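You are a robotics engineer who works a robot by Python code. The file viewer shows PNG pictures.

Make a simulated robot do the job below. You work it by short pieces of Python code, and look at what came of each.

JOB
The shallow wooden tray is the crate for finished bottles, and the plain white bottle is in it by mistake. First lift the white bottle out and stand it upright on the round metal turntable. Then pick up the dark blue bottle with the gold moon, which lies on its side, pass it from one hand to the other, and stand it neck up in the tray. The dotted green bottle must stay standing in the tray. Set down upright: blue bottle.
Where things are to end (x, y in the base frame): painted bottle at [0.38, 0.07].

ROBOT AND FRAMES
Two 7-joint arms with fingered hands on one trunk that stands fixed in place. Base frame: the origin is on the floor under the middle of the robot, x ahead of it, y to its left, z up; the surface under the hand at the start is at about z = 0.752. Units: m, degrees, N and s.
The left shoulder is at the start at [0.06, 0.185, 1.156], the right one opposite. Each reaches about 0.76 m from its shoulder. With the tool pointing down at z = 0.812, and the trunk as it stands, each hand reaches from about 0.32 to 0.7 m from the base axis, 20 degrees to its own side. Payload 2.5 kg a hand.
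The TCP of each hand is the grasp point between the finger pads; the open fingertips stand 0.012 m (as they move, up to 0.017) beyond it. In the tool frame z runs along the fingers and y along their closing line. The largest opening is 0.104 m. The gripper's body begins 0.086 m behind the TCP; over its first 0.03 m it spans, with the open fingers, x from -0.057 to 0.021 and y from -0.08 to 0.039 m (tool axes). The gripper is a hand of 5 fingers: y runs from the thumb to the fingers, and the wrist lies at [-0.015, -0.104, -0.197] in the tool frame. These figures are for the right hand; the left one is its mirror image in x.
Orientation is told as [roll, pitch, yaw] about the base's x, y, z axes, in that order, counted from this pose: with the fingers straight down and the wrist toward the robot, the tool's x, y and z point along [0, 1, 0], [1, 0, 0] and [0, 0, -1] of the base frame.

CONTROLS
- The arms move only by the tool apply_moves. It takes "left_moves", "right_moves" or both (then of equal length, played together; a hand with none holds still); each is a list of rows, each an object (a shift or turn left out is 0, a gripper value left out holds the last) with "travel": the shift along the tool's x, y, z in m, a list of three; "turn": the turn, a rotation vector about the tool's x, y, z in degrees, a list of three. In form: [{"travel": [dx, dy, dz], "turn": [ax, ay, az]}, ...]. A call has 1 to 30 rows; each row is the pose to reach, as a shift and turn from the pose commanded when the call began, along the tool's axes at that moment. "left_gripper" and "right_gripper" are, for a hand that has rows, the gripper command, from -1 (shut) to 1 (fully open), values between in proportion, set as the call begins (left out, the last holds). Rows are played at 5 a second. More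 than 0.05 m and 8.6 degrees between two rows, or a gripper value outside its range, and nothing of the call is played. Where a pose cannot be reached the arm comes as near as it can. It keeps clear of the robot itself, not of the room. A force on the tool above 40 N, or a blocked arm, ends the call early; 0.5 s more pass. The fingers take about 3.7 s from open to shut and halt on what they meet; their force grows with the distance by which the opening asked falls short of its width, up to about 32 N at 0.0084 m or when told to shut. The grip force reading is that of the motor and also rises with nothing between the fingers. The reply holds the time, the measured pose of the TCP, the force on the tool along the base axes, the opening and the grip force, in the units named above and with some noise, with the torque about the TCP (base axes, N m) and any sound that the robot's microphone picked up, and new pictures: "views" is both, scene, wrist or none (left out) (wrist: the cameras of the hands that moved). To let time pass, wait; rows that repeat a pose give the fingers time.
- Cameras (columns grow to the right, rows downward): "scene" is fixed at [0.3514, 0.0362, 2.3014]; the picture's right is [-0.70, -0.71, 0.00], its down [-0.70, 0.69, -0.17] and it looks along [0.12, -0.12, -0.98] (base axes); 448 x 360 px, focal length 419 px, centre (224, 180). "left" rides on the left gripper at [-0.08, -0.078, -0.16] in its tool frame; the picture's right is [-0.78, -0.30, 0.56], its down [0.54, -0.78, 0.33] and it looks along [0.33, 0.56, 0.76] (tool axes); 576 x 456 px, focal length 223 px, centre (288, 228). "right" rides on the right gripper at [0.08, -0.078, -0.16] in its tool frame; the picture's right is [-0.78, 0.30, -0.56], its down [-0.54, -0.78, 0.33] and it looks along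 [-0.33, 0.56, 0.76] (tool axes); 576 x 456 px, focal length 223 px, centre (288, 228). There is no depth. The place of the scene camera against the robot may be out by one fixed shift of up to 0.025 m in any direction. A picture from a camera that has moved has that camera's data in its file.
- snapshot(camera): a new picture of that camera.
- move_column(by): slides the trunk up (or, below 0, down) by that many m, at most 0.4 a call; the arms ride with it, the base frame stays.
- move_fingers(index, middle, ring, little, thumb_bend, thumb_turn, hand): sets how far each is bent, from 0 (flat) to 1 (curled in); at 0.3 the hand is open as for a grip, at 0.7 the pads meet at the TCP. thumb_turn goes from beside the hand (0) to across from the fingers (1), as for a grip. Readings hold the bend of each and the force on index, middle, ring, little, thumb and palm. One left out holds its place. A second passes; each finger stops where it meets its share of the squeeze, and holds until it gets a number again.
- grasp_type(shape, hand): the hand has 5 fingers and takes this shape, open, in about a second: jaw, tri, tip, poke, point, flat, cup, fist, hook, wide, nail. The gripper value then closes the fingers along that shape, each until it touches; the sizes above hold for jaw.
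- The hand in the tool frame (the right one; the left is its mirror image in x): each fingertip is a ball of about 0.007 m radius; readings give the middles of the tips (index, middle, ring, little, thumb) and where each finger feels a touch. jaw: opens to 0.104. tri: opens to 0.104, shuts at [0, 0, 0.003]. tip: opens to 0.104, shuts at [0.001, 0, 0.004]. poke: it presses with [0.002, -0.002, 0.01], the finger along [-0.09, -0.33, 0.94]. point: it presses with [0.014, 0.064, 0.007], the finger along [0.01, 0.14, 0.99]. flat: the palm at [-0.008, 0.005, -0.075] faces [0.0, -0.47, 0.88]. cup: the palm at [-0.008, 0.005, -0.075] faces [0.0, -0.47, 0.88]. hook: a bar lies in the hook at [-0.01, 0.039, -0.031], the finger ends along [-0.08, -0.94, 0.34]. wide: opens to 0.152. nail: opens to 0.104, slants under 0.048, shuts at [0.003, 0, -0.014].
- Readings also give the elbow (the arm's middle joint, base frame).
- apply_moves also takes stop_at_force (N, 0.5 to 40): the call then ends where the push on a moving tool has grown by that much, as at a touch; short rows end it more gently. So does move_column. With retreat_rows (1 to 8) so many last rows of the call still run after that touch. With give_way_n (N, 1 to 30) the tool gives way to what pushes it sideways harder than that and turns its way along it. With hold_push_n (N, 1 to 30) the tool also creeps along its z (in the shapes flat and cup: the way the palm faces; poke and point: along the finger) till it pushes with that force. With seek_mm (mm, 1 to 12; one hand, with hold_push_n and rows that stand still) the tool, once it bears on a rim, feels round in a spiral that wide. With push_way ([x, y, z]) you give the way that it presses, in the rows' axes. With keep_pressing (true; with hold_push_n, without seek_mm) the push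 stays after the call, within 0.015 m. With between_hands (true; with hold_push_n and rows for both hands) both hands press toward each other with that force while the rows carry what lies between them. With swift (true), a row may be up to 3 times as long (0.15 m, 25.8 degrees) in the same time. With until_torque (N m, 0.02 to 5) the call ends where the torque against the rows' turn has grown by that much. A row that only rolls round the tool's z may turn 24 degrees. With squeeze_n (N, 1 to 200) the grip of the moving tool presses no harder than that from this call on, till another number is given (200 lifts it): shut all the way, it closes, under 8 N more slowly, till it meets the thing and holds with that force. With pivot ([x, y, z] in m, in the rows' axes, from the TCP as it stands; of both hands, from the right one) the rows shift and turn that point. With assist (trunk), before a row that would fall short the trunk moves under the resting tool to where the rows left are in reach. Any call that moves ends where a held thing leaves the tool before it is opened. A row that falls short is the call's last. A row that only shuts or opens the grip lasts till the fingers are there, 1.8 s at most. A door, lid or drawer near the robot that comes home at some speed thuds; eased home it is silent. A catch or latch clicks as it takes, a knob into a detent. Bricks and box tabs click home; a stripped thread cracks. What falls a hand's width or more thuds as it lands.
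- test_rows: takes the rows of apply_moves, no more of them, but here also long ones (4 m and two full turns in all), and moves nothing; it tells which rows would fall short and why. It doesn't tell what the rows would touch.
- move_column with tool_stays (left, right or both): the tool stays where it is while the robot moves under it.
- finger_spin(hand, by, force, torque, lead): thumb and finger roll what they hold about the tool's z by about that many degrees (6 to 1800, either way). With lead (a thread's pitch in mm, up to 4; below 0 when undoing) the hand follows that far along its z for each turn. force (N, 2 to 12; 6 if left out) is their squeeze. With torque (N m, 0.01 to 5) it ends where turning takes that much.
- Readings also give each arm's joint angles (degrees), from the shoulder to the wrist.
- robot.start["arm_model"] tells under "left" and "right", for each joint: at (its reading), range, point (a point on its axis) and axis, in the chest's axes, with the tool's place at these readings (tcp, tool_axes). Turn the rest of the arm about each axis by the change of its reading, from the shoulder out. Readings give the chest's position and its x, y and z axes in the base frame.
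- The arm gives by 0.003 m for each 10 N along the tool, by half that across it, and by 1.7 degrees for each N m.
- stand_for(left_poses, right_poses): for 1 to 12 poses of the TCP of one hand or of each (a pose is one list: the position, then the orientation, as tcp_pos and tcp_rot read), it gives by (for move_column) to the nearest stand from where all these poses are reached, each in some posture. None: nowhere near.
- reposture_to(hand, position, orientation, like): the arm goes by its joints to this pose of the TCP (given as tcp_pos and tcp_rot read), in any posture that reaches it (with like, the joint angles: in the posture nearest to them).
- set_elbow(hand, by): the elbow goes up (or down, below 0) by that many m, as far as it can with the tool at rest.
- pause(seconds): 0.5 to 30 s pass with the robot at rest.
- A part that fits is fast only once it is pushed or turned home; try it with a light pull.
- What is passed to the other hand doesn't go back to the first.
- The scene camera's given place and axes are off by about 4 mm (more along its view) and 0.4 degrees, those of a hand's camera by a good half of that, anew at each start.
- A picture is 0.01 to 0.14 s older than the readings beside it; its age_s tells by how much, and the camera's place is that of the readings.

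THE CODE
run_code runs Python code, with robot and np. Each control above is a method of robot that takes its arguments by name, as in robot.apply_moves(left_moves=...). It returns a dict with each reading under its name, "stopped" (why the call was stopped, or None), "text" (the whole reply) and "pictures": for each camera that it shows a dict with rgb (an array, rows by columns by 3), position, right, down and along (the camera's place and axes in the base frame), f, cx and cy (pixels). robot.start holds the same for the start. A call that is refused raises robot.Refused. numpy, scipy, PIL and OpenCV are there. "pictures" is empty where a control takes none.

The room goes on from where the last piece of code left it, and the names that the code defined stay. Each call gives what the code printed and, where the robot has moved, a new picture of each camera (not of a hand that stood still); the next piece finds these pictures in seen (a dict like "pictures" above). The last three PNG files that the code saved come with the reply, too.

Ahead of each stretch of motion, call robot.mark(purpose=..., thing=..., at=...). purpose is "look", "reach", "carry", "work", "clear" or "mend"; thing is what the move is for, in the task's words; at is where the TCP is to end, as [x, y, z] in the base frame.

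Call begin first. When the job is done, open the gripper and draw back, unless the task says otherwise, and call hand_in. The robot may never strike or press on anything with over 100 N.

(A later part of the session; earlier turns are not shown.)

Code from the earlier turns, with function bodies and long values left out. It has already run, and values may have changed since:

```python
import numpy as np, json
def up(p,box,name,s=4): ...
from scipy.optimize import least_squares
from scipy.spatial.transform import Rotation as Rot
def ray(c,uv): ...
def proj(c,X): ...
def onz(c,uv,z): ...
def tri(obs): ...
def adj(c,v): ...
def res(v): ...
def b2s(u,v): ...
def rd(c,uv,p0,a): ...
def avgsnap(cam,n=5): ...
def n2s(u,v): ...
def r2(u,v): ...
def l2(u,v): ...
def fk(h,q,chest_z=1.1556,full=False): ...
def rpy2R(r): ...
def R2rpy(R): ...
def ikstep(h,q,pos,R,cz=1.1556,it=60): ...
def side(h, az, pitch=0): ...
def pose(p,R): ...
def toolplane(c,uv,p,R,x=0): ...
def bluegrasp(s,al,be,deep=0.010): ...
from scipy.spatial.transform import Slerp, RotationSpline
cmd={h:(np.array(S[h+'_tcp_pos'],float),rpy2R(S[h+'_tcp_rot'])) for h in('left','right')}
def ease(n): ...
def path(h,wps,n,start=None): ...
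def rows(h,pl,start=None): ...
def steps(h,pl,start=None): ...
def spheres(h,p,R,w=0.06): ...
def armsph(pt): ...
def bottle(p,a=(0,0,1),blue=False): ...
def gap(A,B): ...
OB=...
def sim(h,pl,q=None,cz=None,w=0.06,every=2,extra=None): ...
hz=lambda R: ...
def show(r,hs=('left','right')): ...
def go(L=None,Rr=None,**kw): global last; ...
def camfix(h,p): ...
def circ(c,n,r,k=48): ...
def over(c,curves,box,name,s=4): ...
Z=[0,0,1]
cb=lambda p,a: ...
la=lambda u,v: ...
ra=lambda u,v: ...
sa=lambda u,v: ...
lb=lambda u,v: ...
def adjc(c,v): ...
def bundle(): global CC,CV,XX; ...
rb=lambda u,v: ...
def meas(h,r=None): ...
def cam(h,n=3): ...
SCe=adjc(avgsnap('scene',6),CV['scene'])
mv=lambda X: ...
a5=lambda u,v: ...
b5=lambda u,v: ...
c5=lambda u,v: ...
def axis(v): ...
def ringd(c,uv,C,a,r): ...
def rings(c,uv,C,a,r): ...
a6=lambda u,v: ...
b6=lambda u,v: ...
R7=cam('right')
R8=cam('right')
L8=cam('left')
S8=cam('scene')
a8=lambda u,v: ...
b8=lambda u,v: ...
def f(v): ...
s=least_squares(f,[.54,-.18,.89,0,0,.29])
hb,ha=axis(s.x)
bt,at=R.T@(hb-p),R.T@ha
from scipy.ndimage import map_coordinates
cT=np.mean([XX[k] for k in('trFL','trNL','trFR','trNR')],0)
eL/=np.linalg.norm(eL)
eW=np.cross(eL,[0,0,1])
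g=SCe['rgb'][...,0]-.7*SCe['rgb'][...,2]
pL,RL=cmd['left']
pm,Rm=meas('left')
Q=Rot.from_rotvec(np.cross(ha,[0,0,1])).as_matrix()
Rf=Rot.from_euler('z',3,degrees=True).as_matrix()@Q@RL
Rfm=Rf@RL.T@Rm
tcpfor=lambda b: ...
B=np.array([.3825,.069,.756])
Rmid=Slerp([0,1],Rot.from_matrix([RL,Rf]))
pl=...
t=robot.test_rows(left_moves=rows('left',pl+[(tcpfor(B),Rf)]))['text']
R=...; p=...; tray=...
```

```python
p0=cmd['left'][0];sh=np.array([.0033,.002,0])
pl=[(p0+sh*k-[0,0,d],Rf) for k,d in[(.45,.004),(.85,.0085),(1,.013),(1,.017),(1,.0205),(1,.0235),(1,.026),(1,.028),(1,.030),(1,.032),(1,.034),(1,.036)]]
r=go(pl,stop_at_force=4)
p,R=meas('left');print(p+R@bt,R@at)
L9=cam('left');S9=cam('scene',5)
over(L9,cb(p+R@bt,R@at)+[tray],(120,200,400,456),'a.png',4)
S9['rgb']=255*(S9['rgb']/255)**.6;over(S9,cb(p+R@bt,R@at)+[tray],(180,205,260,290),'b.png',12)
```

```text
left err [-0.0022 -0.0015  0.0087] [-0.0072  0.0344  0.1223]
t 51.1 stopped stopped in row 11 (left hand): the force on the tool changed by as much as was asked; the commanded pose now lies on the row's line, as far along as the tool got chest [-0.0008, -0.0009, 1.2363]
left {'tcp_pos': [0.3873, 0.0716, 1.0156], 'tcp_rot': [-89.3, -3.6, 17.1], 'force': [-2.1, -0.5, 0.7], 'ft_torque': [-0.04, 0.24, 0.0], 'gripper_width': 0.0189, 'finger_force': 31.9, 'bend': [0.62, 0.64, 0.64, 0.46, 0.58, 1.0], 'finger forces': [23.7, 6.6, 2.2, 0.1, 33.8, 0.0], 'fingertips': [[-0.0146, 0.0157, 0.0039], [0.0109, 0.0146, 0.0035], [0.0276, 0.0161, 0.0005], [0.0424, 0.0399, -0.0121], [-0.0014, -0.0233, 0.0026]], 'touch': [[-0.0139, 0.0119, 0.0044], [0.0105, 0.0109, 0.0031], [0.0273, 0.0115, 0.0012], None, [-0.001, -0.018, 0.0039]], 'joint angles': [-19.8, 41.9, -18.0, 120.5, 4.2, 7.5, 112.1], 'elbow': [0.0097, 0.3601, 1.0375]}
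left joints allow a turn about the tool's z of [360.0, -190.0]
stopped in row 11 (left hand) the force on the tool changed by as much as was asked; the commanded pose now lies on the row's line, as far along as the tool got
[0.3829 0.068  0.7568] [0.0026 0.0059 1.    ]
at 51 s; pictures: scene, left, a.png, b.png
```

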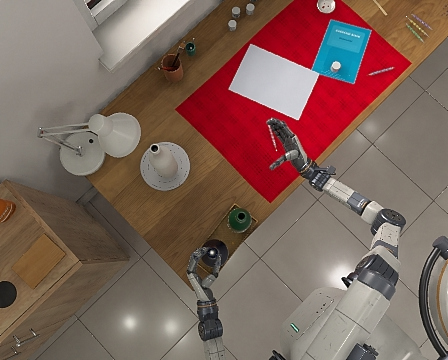

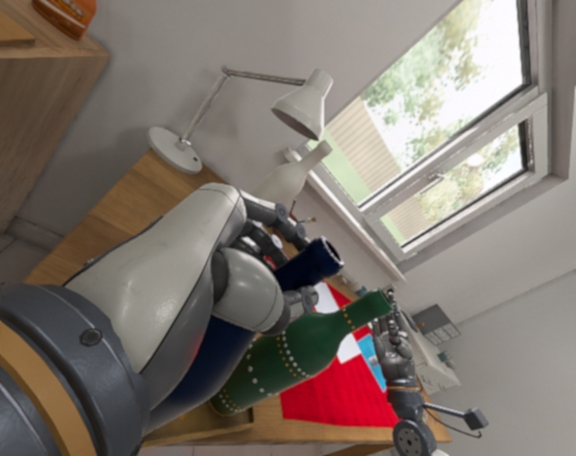

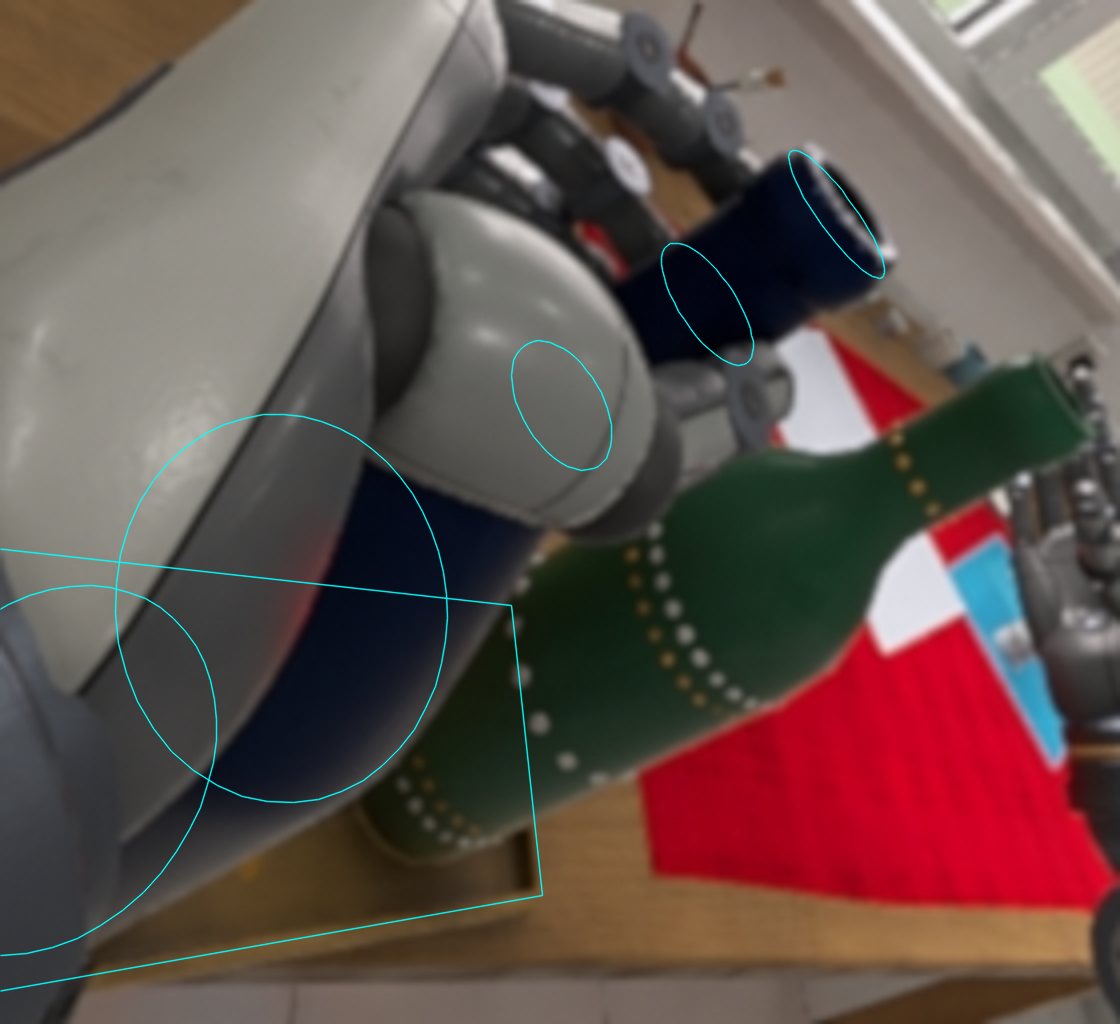

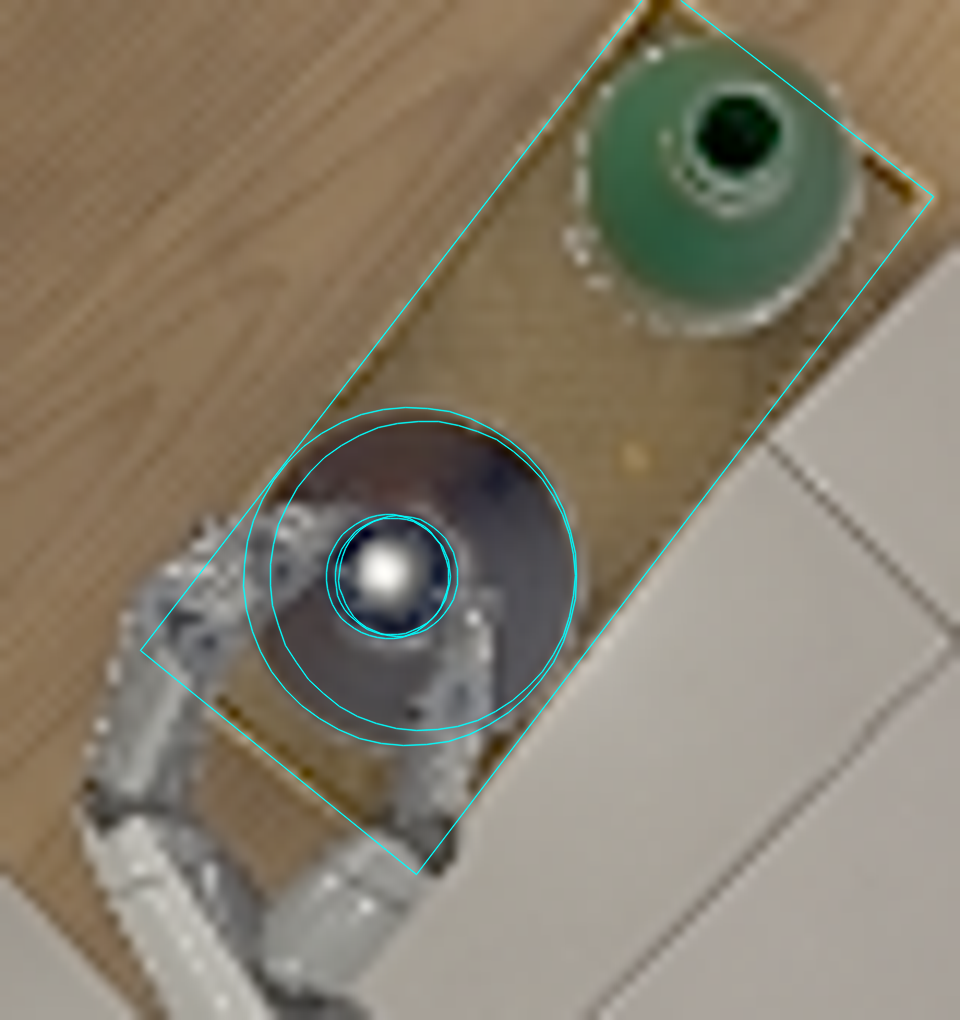

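```python
p0,Rc=cmd['left'];pe=p0-hz(Rc)*.125+[0,0,.02]
robot.mark(purpose='clear',thing='dark blue bottle',at=[float(x) for x in pe])
pl=path('left',[(pe,Rc)],8)
t=robot.test_rows(left_moves=rows('left',pl))['text'];print(t)
r=go([(p0,Rc)],left_gripper=.5)
if t.startswith('every') and r['left_gripper_width']>.055 and max(r['left_finger forces'])<1:
    r=go(pl,left_gripper=1)
LA=cam('left');SA=cam('scene',5)
over(LA,cb([.3825,.068,.757],Z)+[tray],(120,200,420,456),'a.png',4)
SA['rgb']=255*(SA['rgb']/255)**.6;over(SA,cb([.3825,.068,.757],Z)+[tray],(180,195,270,290),'b.png',10)
up(SA,(110,20,400,300),'c.png',4)
```

```text
every row is in reach
left fingertips at the last pose, as now bent (base frame): [[0.367, 0.193, 1.05], [0.367, 0.194, 1.025], [0.368, 0.198, 1.009], [0.388, 0.217, 0.995], [0.33, 0.182, 1.036]]
left err [0.0002 0.     0.0002] [-0.0368 -0.2205 -0.1065]
t 53.3 stopped None chest [-0.0007, -0.0009, 1.2365]
left {'tcp_pos': [0.3875, 0.0716, 1.0158], 'tcp_rot': [-89.4, -3.8, 17.0], 'force': [0.3, -1.1, 0.6], 'mean force': [-0.13, 0.06, -0.36], 'ft_torque': [-0.03, 0.01, -0.01], 'gripper_width': 0.0781, 'finger_force': 0.0, 'bend': [0.4, 0.4, 0.4, 0.4, 0.4, 0.99], 'finger forces': [0.1, 0.1, 0.0, 0.0, 0.0, 0.0], 'fingertips': [[-0.0062, 0.0459, 0.0041], [0.0109, 0.0456, 0.0044], [0.0276, 0.0473, 0.0], [0.0428, 0.0478, -0.0139], [0.0, -0.0474, 0.003]], 'joint angles': [-19.7, 41.9, -18.1, 120.3, 4.1, 7.8, 112.0], 'elbow': [0.0074, 0.3589, 1.0378]}
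left joints allow a turn about the tool's z of [360.0, -190.0]
left err [ 0.002  -0.0002  0.0011] [ 0.0586 -0.1912 -0.1   ]
t 55.2 stopped None chest [-0.0007, -0.0009, 1.2365]
left {'tcp_pos': [0.3525, 0.1908, 1.0367], 'tcp_rot': [-89.3, -3.8, 17.0], 'force': [-0.3, 0.0, -0.2], 'ft_torque': [0.0, 0.01, -0.01], 'gripper_width': 0.0989, 'finger_force': 0.1, 'bend': [0.3, 0.3, 0.3, 0.31, 0.33, 0.97], 'finger forces': [0.0, 0.1, 0.0, 0.0, 0.0, 0.0], 'fingertips': [[-0.0062, 0.0583, 0.0031], [0.0107, 0.0586, 0.0043], [0.0279, 0.0592, 0.0011], [0.0432, 0.0571, -0.0195], [-0.0004, -0.0611, 0.0021]], 'joint angles': [-47.7, 57.8, 10.5, 118.2, 13.6, 28.7, 118.7], 'elbow': [-0.03, 0.4151, 1.1288]}
left joints allow a turn about the tool's z of [360.0, -20.0]
at 55 s; pictures: scene, left, a.png, b.png, c.png
```

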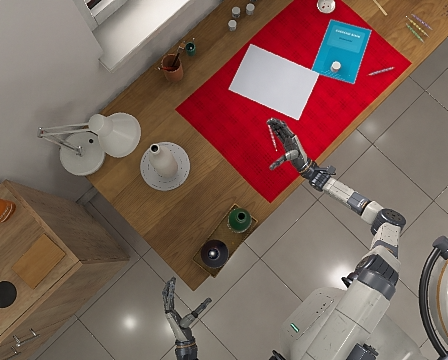

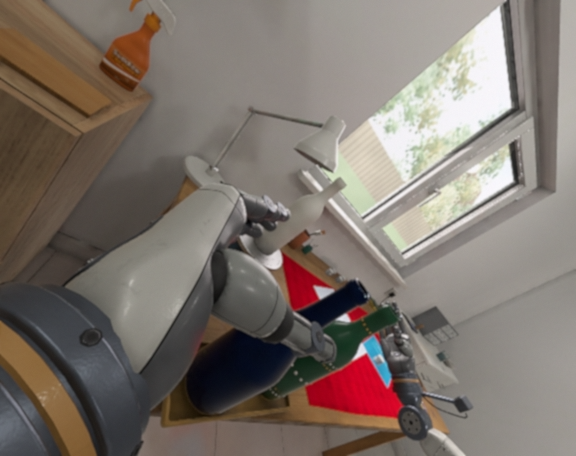

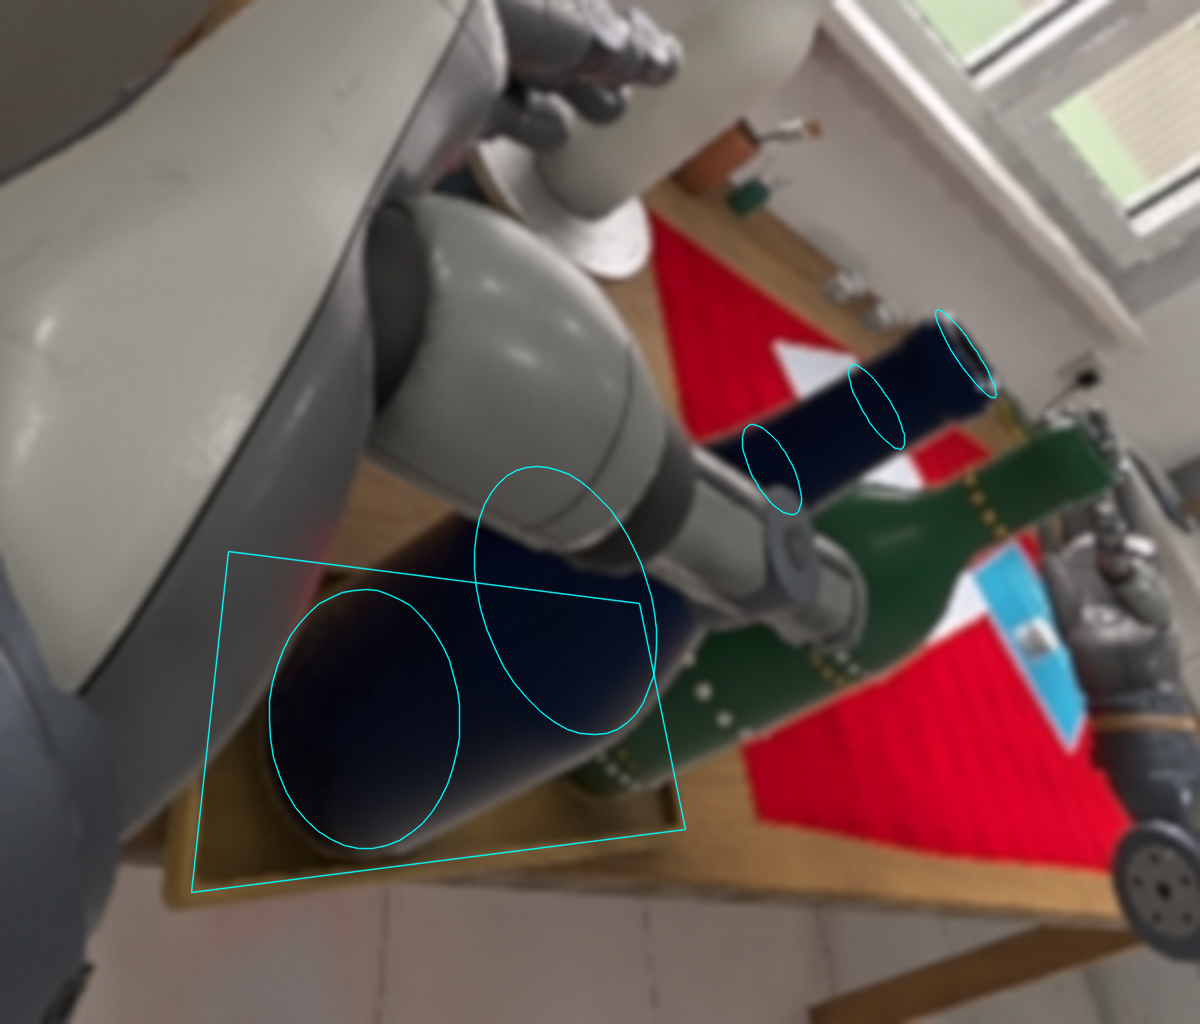

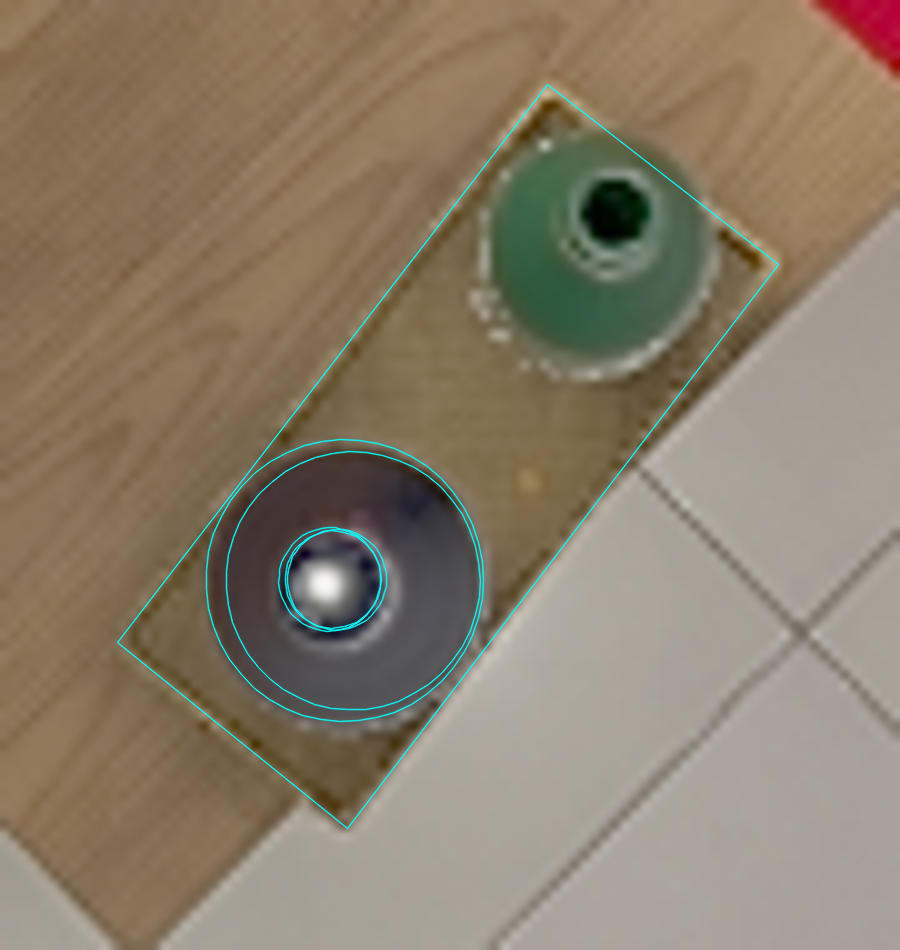

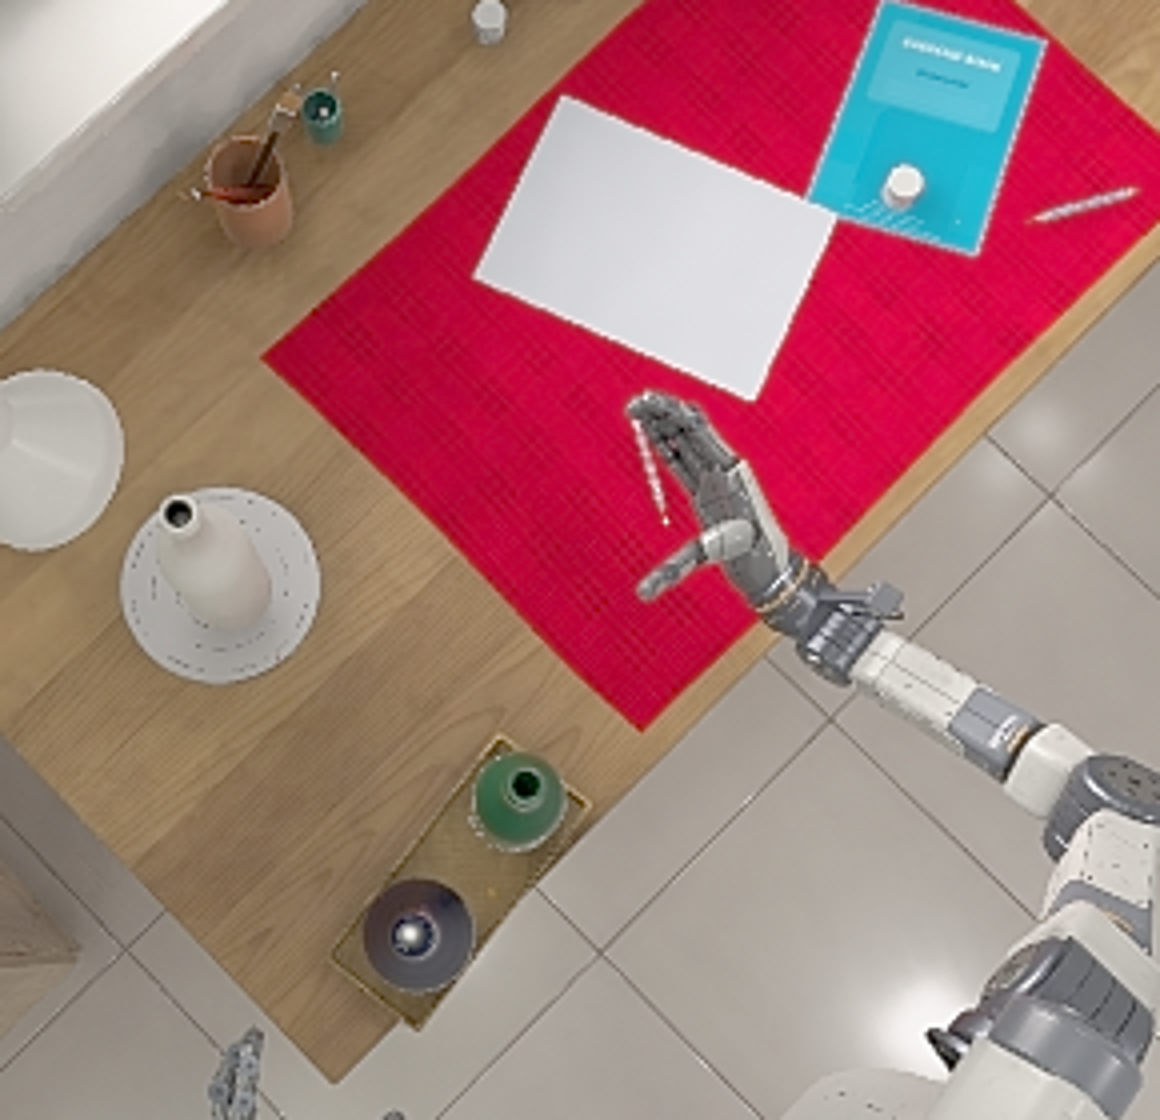

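Request:
hand_in()

```text
Handed in.
```

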